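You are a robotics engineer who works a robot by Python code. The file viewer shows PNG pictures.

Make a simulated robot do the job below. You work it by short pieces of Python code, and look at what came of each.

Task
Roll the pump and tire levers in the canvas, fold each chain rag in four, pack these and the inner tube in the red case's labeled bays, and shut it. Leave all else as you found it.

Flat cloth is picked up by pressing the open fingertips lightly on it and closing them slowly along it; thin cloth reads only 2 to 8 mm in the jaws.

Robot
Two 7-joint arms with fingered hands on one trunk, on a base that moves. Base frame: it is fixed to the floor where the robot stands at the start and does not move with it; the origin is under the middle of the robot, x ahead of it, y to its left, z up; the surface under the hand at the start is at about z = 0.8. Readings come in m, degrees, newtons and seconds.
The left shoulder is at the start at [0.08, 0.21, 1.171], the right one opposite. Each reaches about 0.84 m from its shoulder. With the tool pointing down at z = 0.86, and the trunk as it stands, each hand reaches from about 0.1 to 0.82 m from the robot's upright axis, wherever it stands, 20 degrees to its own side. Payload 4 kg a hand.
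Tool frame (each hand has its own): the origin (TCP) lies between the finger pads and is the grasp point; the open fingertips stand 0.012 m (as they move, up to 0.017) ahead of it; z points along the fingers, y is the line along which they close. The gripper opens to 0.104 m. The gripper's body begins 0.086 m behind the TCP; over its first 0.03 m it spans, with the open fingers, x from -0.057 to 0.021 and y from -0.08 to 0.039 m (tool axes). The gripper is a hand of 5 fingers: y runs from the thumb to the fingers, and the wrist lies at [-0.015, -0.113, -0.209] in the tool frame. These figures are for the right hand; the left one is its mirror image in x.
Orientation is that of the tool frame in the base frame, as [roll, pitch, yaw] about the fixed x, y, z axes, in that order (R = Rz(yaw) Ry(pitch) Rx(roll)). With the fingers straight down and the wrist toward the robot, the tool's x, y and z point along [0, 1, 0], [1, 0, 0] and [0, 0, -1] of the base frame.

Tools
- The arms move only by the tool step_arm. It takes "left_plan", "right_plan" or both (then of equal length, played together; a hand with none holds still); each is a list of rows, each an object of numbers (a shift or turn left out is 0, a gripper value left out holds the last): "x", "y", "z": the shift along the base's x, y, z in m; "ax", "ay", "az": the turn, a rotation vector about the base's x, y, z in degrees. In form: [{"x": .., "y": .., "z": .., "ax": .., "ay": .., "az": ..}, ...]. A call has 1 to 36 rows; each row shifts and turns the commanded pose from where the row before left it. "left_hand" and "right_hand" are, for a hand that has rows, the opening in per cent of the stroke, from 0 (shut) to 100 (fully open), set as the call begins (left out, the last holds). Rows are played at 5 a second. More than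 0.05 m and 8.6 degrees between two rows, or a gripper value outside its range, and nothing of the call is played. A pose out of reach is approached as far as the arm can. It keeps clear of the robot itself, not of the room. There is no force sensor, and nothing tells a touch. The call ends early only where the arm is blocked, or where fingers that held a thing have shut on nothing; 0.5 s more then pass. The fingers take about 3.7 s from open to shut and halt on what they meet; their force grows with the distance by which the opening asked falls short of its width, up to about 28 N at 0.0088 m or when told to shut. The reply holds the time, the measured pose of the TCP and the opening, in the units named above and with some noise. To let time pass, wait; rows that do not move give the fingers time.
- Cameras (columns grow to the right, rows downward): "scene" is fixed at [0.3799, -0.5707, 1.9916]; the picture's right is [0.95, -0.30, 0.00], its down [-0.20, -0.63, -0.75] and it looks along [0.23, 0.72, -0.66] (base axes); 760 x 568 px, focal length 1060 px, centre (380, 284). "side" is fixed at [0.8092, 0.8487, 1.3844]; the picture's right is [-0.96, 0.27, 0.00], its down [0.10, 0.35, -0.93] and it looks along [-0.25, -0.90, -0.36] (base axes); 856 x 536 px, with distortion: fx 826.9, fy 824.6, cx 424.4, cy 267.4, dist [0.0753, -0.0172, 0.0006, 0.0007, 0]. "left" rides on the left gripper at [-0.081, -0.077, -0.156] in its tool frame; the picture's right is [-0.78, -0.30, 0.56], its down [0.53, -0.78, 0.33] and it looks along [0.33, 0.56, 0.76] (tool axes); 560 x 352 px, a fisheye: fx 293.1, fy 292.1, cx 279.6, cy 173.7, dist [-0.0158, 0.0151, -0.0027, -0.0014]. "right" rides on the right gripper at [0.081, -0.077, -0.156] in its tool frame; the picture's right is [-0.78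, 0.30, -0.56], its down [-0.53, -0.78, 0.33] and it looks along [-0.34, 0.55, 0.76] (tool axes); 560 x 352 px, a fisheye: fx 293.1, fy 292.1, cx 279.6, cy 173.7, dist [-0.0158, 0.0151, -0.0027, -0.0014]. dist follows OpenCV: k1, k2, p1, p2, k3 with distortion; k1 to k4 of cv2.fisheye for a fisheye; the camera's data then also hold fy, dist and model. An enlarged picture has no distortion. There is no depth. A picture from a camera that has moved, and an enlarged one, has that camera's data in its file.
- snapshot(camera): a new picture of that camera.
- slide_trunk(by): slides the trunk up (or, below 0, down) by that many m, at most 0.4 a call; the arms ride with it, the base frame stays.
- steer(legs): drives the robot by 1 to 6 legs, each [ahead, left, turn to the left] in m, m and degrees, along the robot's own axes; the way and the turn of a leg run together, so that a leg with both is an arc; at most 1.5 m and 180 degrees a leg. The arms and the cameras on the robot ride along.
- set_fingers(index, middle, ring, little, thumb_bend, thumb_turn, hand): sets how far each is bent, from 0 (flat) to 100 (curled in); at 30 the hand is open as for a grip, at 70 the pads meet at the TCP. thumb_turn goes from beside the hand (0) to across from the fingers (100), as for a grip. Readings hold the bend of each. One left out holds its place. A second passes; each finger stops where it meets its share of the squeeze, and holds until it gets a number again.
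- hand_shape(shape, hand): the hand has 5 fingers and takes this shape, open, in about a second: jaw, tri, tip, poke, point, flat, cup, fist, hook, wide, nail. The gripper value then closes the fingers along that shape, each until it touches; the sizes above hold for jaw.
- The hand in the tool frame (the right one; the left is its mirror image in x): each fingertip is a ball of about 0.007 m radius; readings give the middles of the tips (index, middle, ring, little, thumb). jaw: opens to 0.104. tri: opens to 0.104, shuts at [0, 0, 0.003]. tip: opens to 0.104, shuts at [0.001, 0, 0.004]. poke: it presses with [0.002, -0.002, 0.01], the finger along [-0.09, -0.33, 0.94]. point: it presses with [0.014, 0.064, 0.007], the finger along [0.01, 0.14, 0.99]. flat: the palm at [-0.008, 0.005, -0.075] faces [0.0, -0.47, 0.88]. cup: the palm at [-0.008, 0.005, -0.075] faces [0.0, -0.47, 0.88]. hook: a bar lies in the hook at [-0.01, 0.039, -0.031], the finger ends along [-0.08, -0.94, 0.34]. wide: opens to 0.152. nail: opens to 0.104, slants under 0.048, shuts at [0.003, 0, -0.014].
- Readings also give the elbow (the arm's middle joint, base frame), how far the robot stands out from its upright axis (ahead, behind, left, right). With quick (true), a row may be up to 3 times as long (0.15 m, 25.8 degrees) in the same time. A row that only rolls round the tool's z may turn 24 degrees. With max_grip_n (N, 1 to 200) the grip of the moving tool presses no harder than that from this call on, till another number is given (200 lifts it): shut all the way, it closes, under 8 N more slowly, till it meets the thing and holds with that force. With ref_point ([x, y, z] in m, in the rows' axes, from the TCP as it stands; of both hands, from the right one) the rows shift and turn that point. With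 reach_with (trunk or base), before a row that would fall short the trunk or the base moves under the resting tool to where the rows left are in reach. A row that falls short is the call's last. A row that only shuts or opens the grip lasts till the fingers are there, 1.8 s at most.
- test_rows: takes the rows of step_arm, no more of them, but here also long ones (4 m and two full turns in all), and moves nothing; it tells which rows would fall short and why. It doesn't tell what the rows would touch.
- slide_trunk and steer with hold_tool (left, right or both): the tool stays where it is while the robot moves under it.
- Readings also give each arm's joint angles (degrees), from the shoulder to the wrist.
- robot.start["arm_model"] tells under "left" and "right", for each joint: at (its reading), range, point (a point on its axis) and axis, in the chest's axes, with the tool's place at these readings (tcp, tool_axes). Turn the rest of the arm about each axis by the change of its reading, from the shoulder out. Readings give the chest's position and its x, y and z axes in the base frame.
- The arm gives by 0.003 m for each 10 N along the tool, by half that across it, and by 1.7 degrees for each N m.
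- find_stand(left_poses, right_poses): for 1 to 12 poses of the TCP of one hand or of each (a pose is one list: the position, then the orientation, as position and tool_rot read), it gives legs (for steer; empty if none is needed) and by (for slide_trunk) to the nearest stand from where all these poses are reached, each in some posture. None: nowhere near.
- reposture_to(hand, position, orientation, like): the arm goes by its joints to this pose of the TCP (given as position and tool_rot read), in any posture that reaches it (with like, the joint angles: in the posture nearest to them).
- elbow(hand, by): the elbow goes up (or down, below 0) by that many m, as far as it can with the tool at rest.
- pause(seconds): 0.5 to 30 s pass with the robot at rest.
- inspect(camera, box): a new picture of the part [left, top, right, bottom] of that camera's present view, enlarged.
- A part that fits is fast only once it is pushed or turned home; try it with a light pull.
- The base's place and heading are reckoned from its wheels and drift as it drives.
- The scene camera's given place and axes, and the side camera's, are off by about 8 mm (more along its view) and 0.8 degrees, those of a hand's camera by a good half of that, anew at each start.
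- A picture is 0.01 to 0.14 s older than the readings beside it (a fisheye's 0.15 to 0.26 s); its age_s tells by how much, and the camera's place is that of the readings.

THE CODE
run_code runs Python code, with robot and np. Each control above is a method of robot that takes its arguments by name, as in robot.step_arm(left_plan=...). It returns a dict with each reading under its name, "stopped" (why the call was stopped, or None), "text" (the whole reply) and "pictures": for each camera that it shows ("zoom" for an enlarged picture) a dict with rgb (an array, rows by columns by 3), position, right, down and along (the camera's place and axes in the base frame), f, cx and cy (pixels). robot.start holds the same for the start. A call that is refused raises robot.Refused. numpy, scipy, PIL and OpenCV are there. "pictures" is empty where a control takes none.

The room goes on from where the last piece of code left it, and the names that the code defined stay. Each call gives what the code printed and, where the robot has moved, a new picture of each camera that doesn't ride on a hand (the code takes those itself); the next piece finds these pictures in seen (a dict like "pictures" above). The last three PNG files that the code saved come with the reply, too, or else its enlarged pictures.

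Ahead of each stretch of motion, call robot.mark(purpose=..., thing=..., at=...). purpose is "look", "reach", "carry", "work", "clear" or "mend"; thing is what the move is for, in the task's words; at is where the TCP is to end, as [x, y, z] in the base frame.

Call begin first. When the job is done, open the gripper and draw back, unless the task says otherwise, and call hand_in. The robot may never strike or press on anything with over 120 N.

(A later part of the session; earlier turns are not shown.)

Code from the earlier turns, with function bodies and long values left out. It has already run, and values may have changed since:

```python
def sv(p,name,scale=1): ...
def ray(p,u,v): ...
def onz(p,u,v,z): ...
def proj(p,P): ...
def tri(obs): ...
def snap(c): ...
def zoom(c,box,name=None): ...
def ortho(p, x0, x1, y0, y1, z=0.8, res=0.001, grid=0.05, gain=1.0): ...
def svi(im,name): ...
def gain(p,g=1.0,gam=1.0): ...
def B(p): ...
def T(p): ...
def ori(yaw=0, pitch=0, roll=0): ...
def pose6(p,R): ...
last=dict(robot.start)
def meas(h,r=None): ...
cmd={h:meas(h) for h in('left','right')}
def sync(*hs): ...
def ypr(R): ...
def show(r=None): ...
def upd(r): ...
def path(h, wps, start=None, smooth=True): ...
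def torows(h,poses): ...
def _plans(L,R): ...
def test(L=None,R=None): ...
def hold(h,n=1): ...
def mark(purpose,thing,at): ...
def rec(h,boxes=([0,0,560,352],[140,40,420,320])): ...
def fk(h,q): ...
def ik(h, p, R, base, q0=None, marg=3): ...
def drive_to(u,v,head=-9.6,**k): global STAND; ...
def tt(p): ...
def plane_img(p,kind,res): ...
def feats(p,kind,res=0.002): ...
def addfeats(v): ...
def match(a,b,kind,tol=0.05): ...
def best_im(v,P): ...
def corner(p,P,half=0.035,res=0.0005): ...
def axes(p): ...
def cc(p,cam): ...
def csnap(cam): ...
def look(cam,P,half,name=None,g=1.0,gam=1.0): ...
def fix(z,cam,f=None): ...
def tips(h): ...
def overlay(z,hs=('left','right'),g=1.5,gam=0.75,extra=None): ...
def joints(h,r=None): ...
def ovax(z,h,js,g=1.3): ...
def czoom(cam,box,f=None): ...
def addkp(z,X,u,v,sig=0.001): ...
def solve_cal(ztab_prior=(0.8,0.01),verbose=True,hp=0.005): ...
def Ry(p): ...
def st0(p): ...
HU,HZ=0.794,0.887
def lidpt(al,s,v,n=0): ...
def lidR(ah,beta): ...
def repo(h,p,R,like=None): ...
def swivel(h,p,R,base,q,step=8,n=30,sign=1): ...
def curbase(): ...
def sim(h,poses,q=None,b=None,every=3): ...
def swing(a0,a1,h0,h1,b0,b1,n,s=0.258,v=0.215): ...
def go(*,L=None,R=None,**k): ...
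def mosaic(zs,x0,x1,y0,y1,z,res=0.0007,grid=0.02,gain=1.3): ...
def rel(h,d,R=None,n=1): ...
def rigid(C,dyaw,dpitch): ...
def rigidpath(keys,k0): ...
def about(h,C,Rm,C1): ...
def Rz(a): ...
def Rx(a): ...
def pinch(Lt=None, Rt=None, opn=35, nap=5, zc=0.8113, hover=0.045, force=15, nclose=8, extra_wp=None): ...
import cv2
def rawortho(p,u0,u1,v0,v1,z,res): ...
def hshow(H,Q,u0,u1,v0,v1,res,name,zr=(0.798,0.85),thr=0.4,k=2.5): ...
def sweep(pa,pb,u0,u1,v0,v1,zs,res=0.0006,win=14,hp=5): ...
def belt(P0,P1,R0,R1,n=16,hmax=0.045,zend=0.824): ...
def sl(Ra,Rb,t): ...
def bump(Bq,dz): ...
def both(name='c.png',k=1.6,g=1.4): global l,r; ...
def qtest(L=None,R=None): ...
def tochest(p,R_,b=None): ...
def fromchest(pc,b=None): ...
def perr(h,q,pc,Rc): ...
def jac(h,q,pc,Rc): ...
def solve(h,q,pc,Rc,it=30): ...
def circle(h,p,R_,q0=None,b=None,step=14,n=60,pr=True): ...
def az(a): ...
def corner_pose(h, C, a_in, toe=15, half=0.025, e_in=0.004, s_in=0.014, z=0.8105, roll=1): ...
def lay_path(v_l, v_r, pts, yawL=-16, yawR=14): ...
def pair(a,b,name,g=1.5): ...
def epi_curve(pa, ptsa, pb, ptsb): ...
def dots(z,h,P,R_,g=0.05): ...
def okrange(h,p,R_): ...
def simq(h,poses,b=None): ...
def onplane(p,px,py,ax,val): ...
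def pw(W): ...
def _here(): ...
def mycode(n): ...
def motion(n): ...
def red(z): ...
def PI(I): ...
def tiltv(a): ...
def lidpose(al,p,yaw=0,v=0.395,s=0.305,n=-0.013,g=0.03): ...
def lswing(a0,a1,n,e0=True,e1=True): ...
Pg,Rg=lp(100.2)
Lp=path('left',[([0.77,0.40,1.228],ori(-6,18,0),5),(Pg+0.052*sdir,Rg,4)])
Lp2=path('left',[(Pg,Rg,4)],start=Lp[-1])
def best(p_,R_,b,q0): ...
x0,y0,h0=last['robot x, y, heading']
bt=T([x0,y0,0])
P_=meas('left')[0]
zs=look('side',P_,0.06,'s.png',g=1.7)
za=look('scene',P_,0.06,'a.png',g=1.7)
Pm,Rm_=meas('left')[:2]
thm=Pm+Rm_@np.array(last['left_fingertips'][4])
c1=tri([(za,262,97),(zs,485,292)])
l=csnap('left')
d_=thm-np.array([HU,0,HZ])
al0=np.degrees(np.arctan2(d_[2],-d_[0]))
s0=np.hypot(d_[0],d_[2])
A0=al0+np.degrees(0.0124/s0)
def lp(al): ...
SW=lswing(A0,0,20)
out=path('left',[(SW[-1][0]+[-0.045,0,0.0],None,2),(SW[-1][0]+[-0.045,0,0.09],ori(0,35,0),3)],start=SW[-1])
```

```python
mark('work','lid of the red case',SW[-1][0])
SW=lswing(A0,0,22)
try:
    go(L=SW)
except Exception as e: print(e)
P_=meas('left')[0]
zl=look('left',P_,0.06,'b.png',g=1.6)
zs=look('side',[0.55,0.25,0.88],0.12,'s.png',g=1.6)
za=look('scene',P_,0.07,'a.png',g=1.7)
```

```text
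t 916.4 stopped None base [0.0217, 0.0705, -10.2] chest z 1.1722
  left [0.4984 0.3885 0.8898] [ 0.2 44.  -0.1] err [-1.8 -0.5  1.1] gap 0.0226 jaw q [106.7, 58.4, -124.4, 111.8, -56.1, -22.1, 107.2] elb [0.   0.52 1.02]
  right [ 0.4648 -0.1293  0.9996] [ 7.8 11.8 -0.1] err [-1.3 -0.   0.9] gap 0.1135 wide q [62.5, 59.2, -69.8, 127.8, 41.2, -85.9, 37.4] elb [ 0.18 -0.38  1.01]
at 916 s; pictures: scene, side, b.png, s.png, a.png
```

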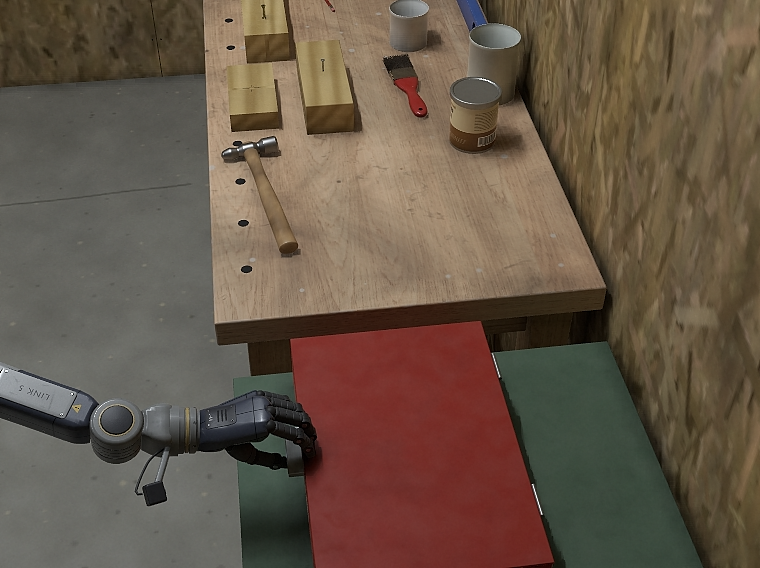

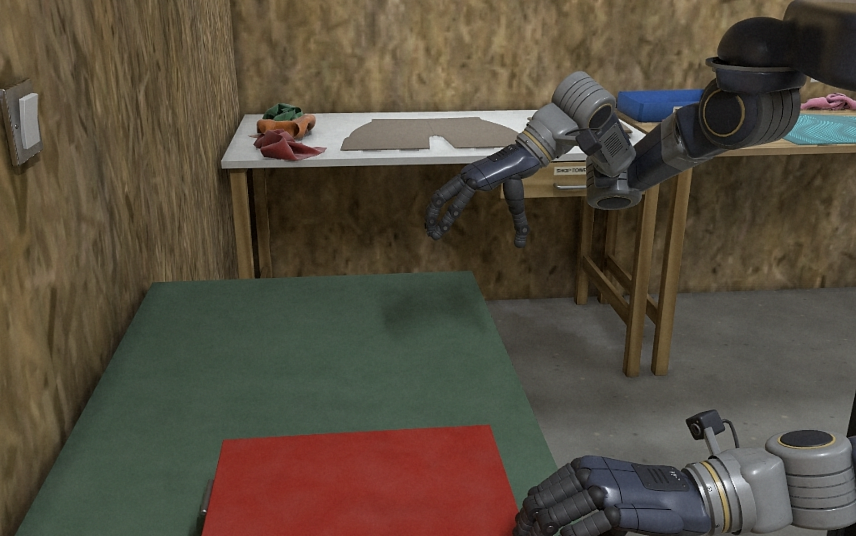

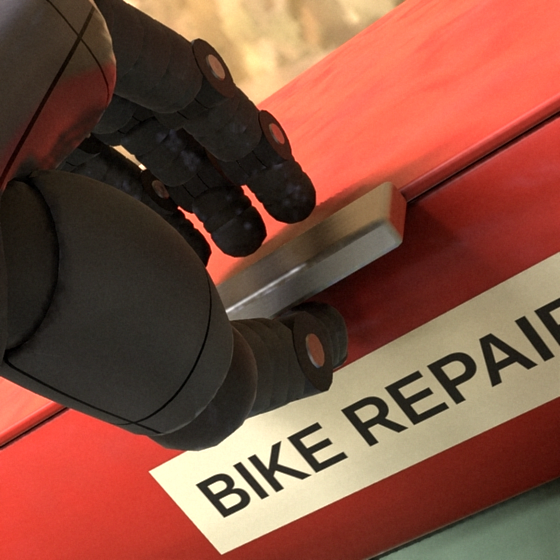

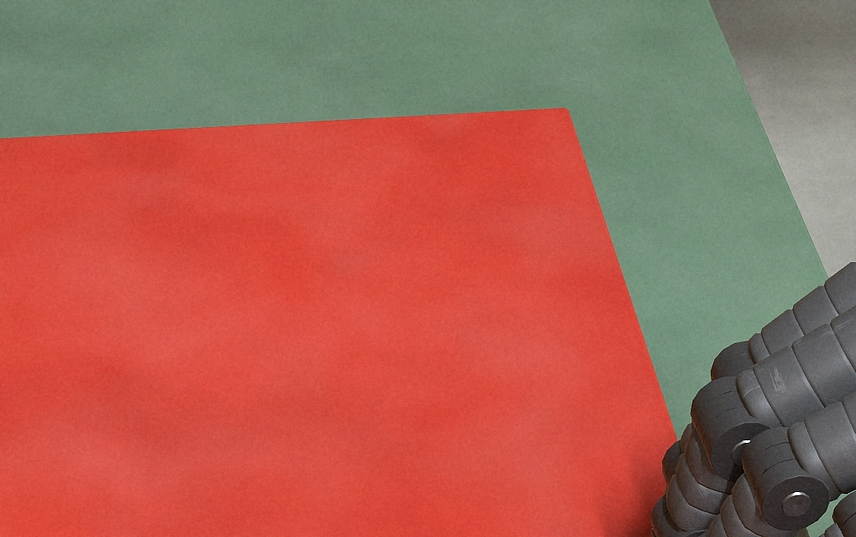

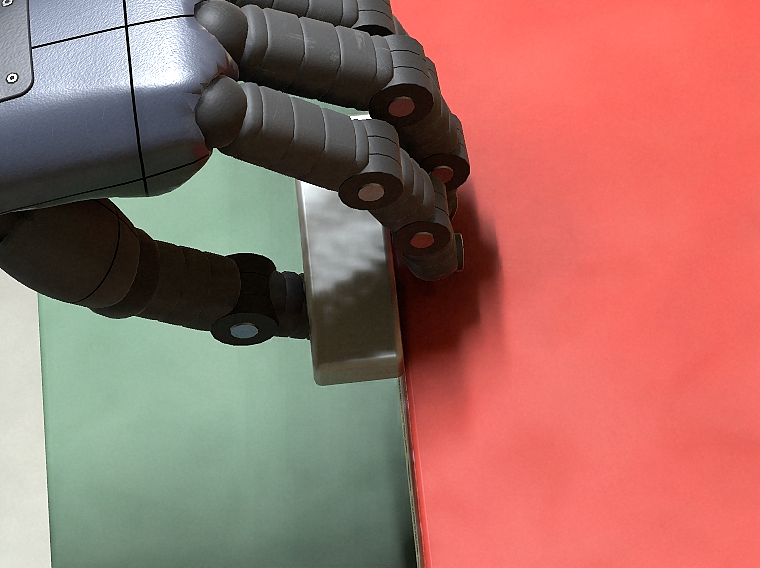

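```python
Pe,Re=cmd['left'][0].copy(),cmd['left'][1].copy()
Lp=path('left',[(Pe+[-0.001,0,-0.001],None,4),(Pe+[-0.03,0,0.004],None,3)],smooth=False)
Lp+=path('left',[(Pe+[-0.04,-0.002,0.06],ori(0,36,0),3),(Pe+[-0.045,-0.01,0.14],ori(0,28,0),4)],start=Lp[-1])
qtest(L=Lp)
mark('clear','lid of the red case',Lp[-1][0])
try:
    go(L=Lp,lh=100)
except Exception as e: print(e)
zl=look('left',[0.51,0.36,0.87],0.14,'b.png',g=1.5)
zr=look('right',[0.60,0.19,0.86],0.2,'c.png',g=1.5)
za=look('scene',[0.64,0.40,0.885],0.2,'a.png',g=1.5)
```

```text
left hand would fall short: row 12 (row 12: the arm would meet the robot's body; short by 0.006 m and 1.0 degrees; another posture of the arm reaches the last pose; with reach_with the robot looks for a place from which the rows are in reach)
left hand would fall short: row 12 (row 12: the arm would meet the robot's body; short by 0.006 m and 1.0 degrees; another posture of the arm reaches the last pose; with reach_with the robot looks for a place from which the rows are in reach)
left fingertips at the last pose, as now bent (base frame): [[0.527, 0.289, 1.035], [0.53, 0.305, 1.035], [0.532, 0.321, 1.038], [0.529, 0.337, 1.051], [0.497, 0.3, 1.019]]
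rows not in reach; nothing moved
at 916 s; pictures: scene, side, b.png, c.png, a.png
```

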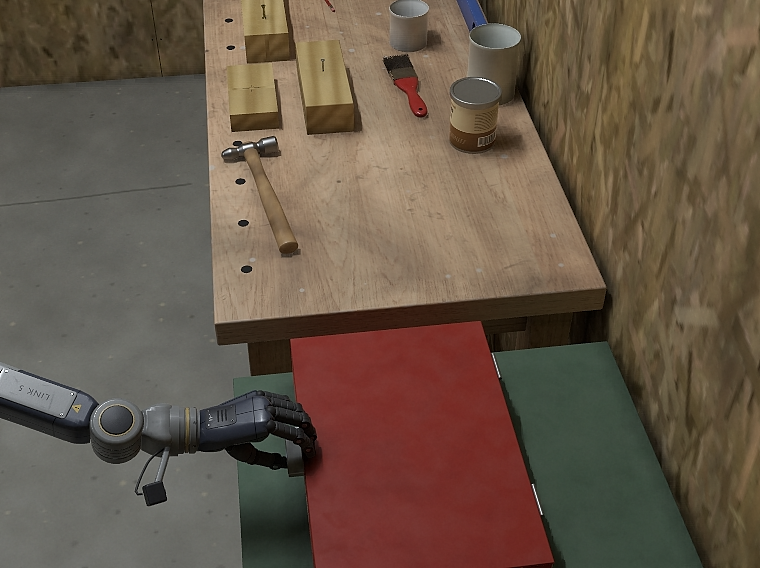

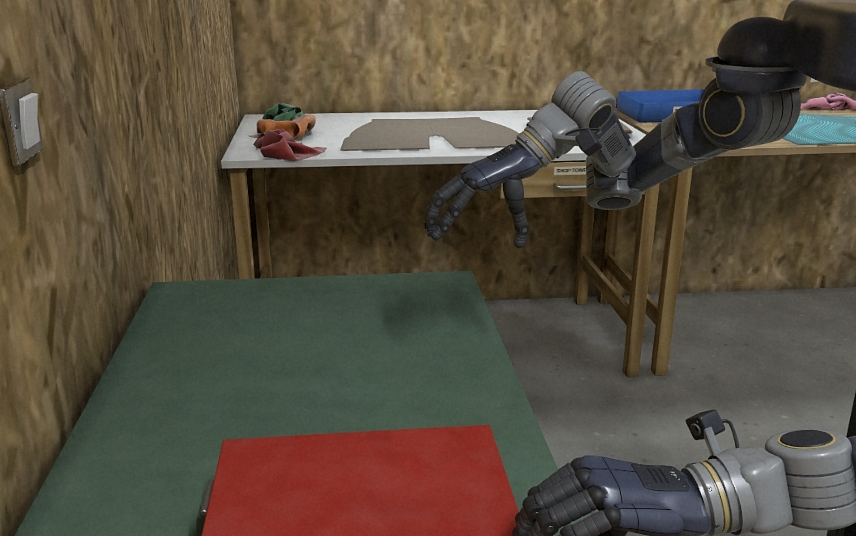

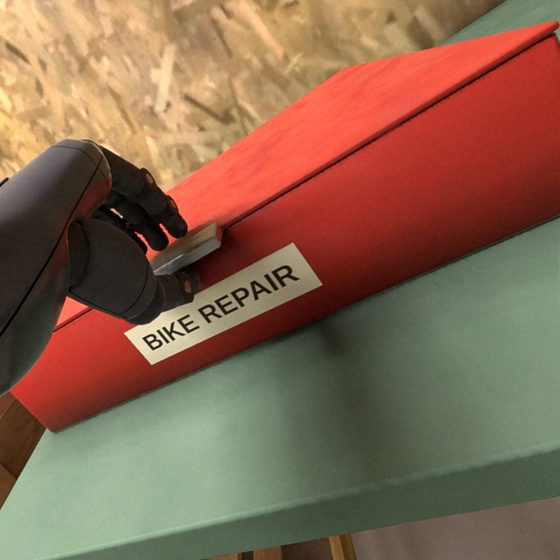

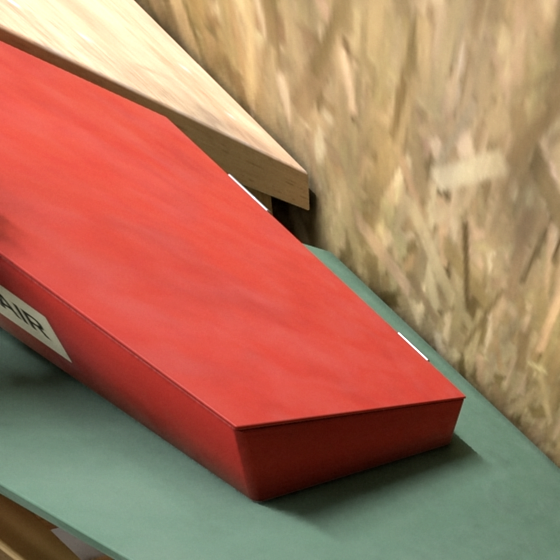

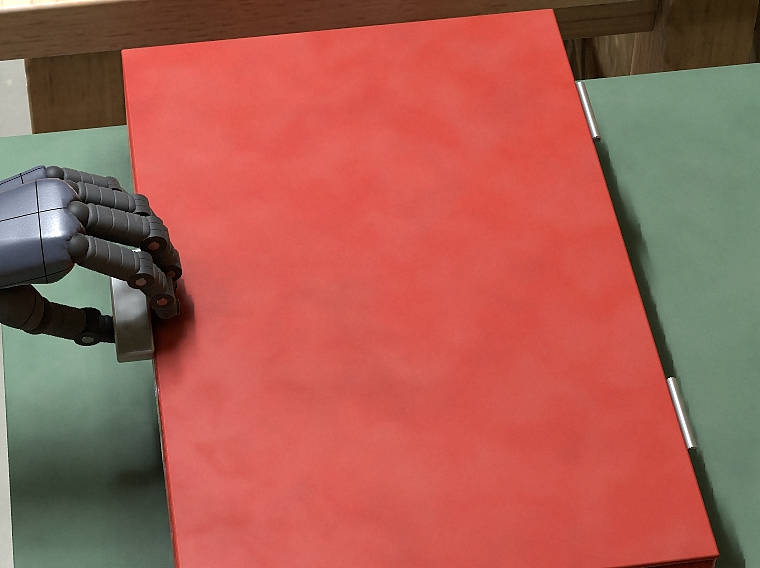

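```python
Lp=path('left',[(Pe+[-0.002,0,-0.001],None,5),(Pe+[-0.014,0,0.004],None,3)],smooth=False)
Lp+=path('left',[(Pe+[-0.012,0,0.07],ori(0,38,0),3),(Pe+[0.0,0.0,0.17],ori(0,30,0),5)],start=Lp[-1])
qtest(L=Lp)
mark('clear','lid of the red case',Lp[-1][0])
try:
    go(L=Lp,R=hold('right',len(Lp)),lh=100,rh=100)
except Exception as e: print(e)
zl=look('left',[0.53,0.36,0.87],0.16,'b.png',g=1.5)
zr=look('right',[0.55,0.20,0.87],0.10,'c.png',g=1.5)
za=look('scene',[0.64,0.40,0.885],0.2,'a.png',g=1.5)
```

```text
left hand would fall short: row 14 (row 14: the arm would meet the robot's body; short by 0.01 m and 1.0 degrees; another posture of the arm reaches the last pose; with reach_with the robot looks for a place from which the rows are in reach)
left hand would fall short: row 14 (row 14: the arm would meet the robot's body; short by 0.01 m and 1.0 degrees; another posture of the arm reaches the last pose; with reach_with the robot looks for a place from which the rows are in reach)
left fingertips at the last pose, as now bent (base frame): [[0.573, 0.292, 1.065], [0.575, 0.308, 1.065], [0.577, 0.324, 1.069], [0.574, 0.34, 1.081], [0.543, 0.303, 1.049]]
right fingertips at the last pose, as now bent (base frame): [[0.499, -0.201, 1.011], [0.5, -0.218, 1.012], [0.499, -0.235, 1.016], [0.491, -0.25, 1.035], [0.373, -0.203, 0.988]]
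rows not in reach; nothing moved
at 916 s; pictures: scene, side, b.png, c.png, a.png
```

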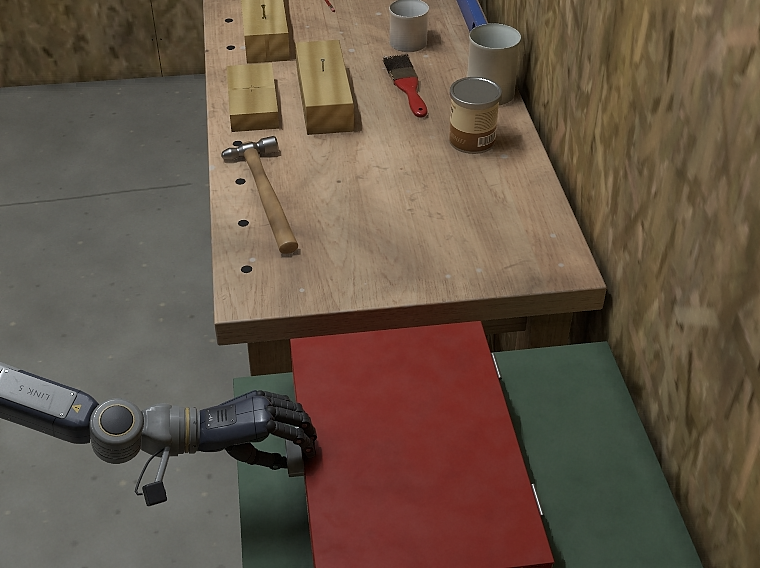

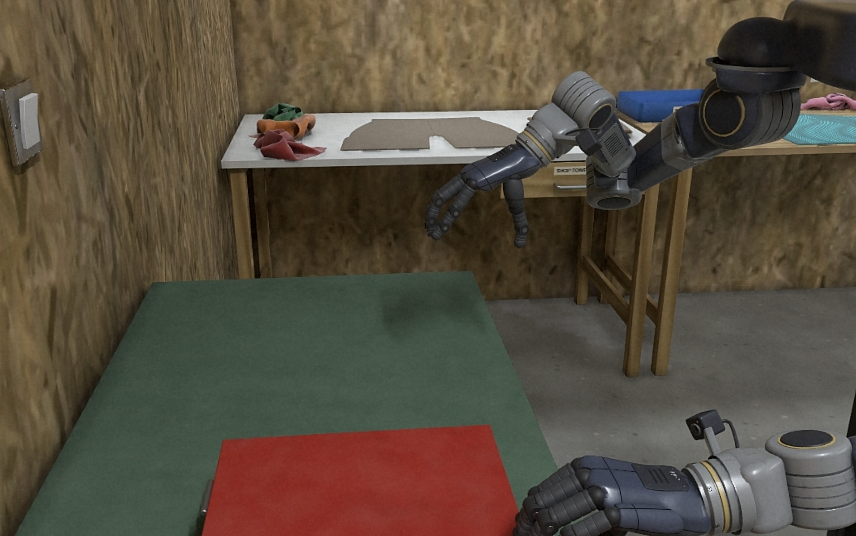

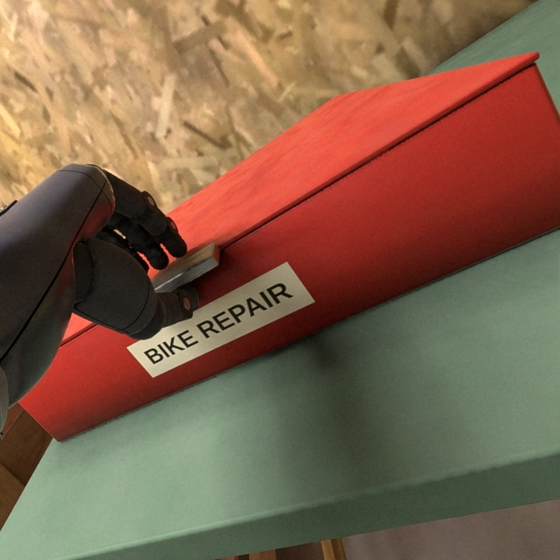

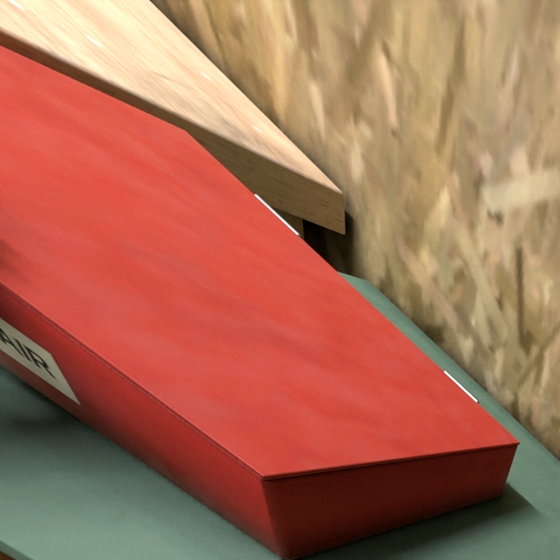

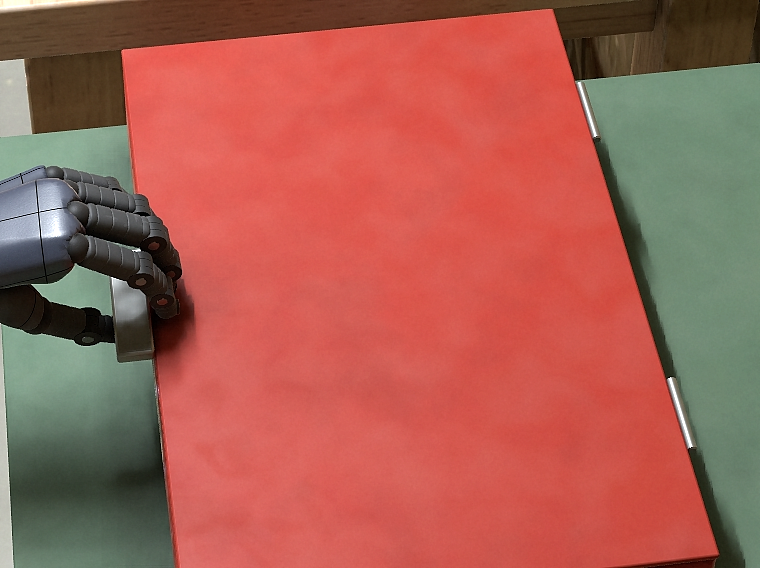

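```python
Lp=path('left',[(Pe+[-0.002,0,-0.001],None,5),(Pe+[-0.014,0,0.004],None,3),(Pe+[-0.016,0,0.03],None,3)],smooth=False)
qtest(L=Lp)
mark('clear','lid of the red case',Pe+[-0.17,0,0.03])
go(L=Lp,R=hold('right',len(Lp)),lh=100,rh=100)
x0,y0,h0=last['robot x, y, heading']; bt=T([x0,y0,0])
r_=drive_to(bt[0]-0.15,bt[1],head=h0)
zl=look('left',[0.51,0.36,0.87],0.14,'b.png',g=1.5)
zr=look('right',[0.55,0.20,0.87],0.10,'c.png',g=1.5)
za=look('scene',[0.64,0.40,0.885],0.2,'a.png',g=1.5)
```

```text
every row is in reach
t 920.3 stopped None base [0.0217, 0.0705, -10.2] chest z 1.1723
  left [0.4822 0.3891 0.9193] [ 0.2 43.9  0. ] err [-2.   0.1  0.6] gap 0.1032 jaw q [101.0, 73.8, -128.7, 118.2, -55.8, -33.2, 119.6] elb [0.02 0.56 1.1 ]
  right [ 0.4648 -0.1292  0.9995] [ 7.8 11.8 -0.1] err [-1.3  0.1  0.8] gap 0.1519 wide q [62.5, 59.1, -69.8, 127.8, 41.2, -85.8, 37.4] elb [ 0.18 -0.38  1.01]
base in table frame [-0.138  0.069  0.   ] -10.3
t 922.1 stopped None base [-0.1243, 0.0906, -10.3] chest z 1.1722
  left [0.3354 0.3901 0.9204] [ 0.2 44.  -0.1] err [0. 0. 0.] gap 0.1032 jaw q [101.1, 73.8, -128.7, 118.3, -55.6, -33.3, 119.4] elb [-0.12  0.56  1.1 ]
  right [ 0.3185 -0.1281  0.9999] [ 7.8 11.9 -0.1] err [0. 0. 0.] gap 0.1519 wide q [62.5, 59.1, -69.8, 127.8, 41.1, -85.8, 37.4] elb [ 0.04 -0.38  1.01]
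at 922 s; pictures: scene, side, b.png, c.png, a.png
```

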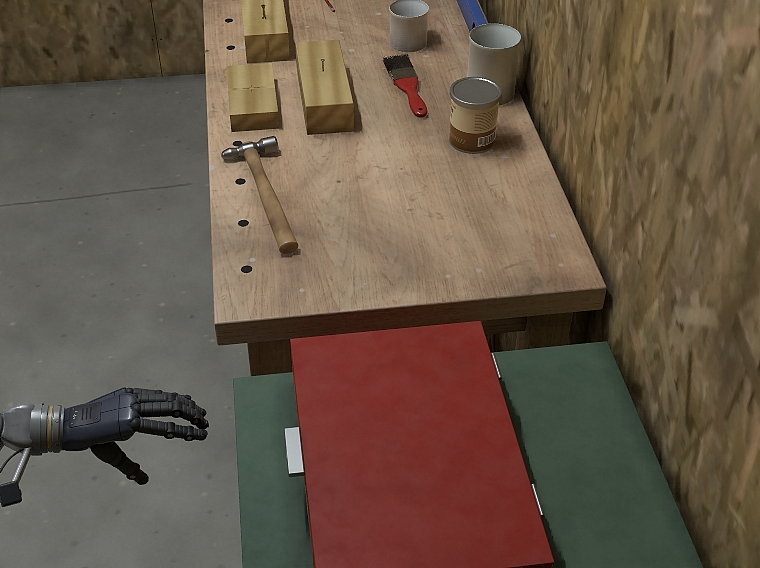

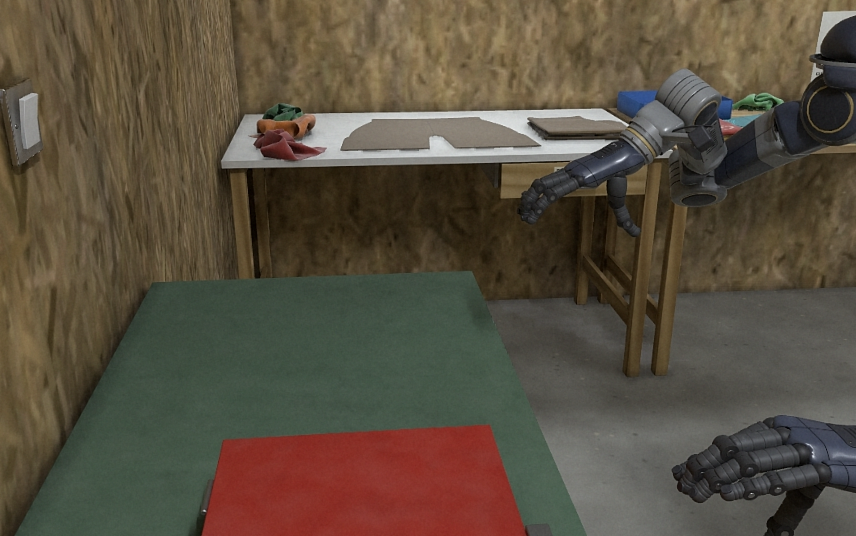

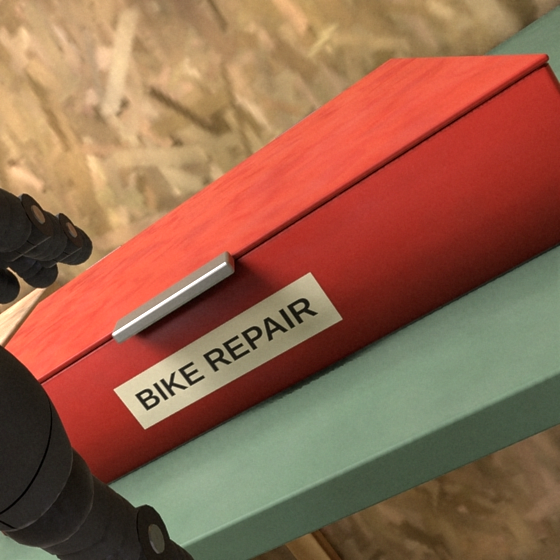

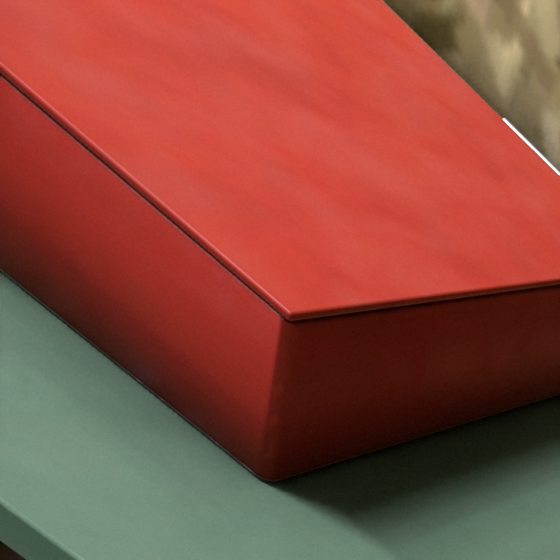

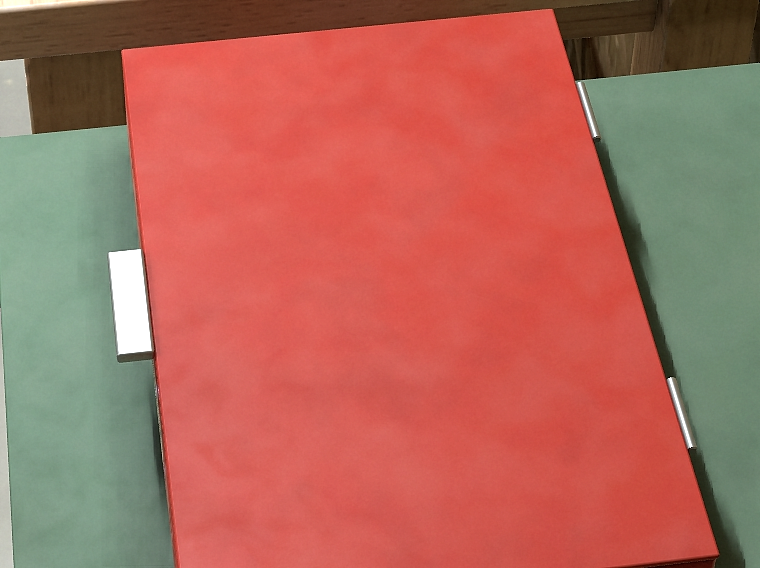

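```python
s0=robot.start['pictures']; n1=robot.snapshot(camera='scene')['pictures']['scene']['rgb']; n2=robot.snapshot(camera='side')['pictures']['side']['rgb']
svi(np.hstack([s0['scene']['rgb'],n1]),'a.png'); svi(np.hstack([s0['side']['rgb'],n2]),'s.png')
```

```text
at 922 s; pictures: a.png, s.png
```

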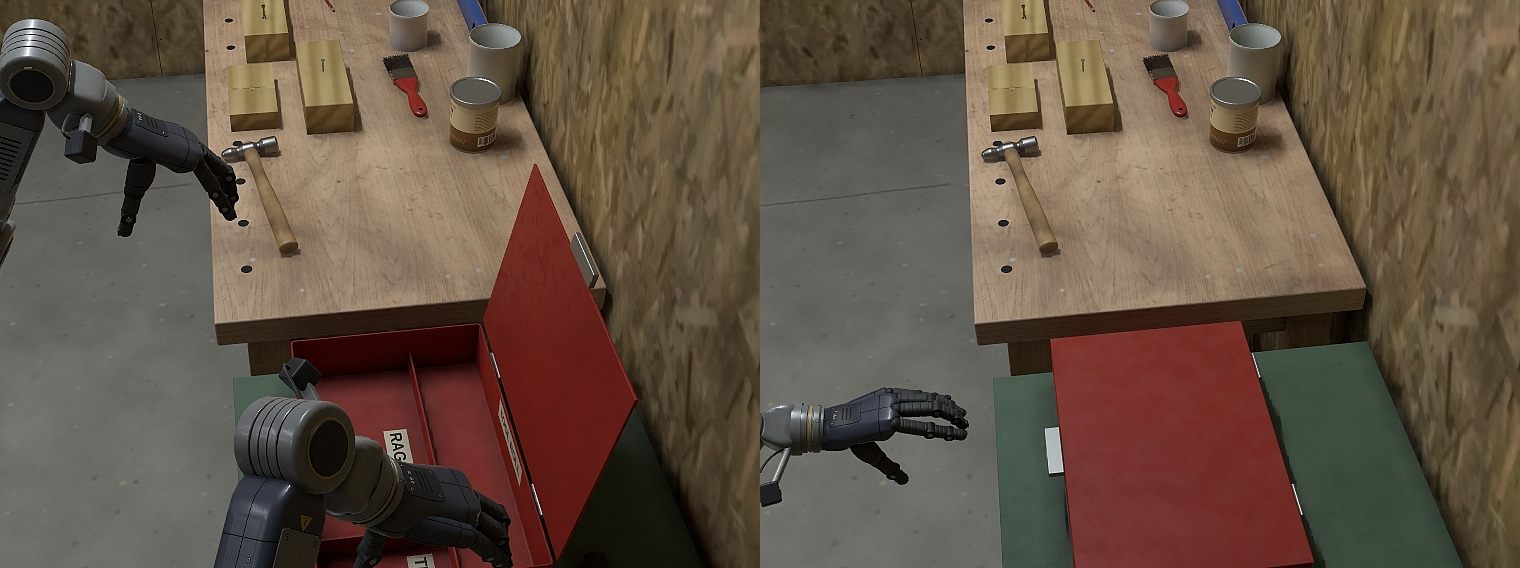

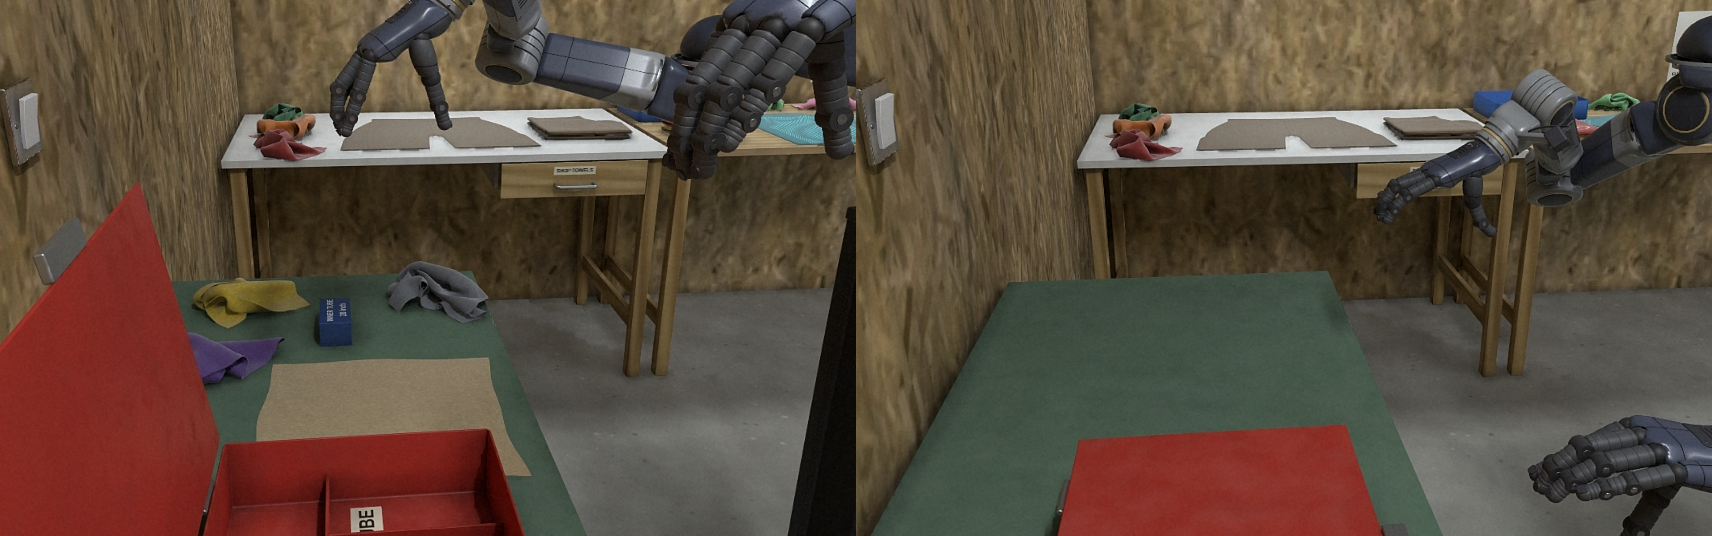

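Request:
hand_in()

```text
Handed in.
```

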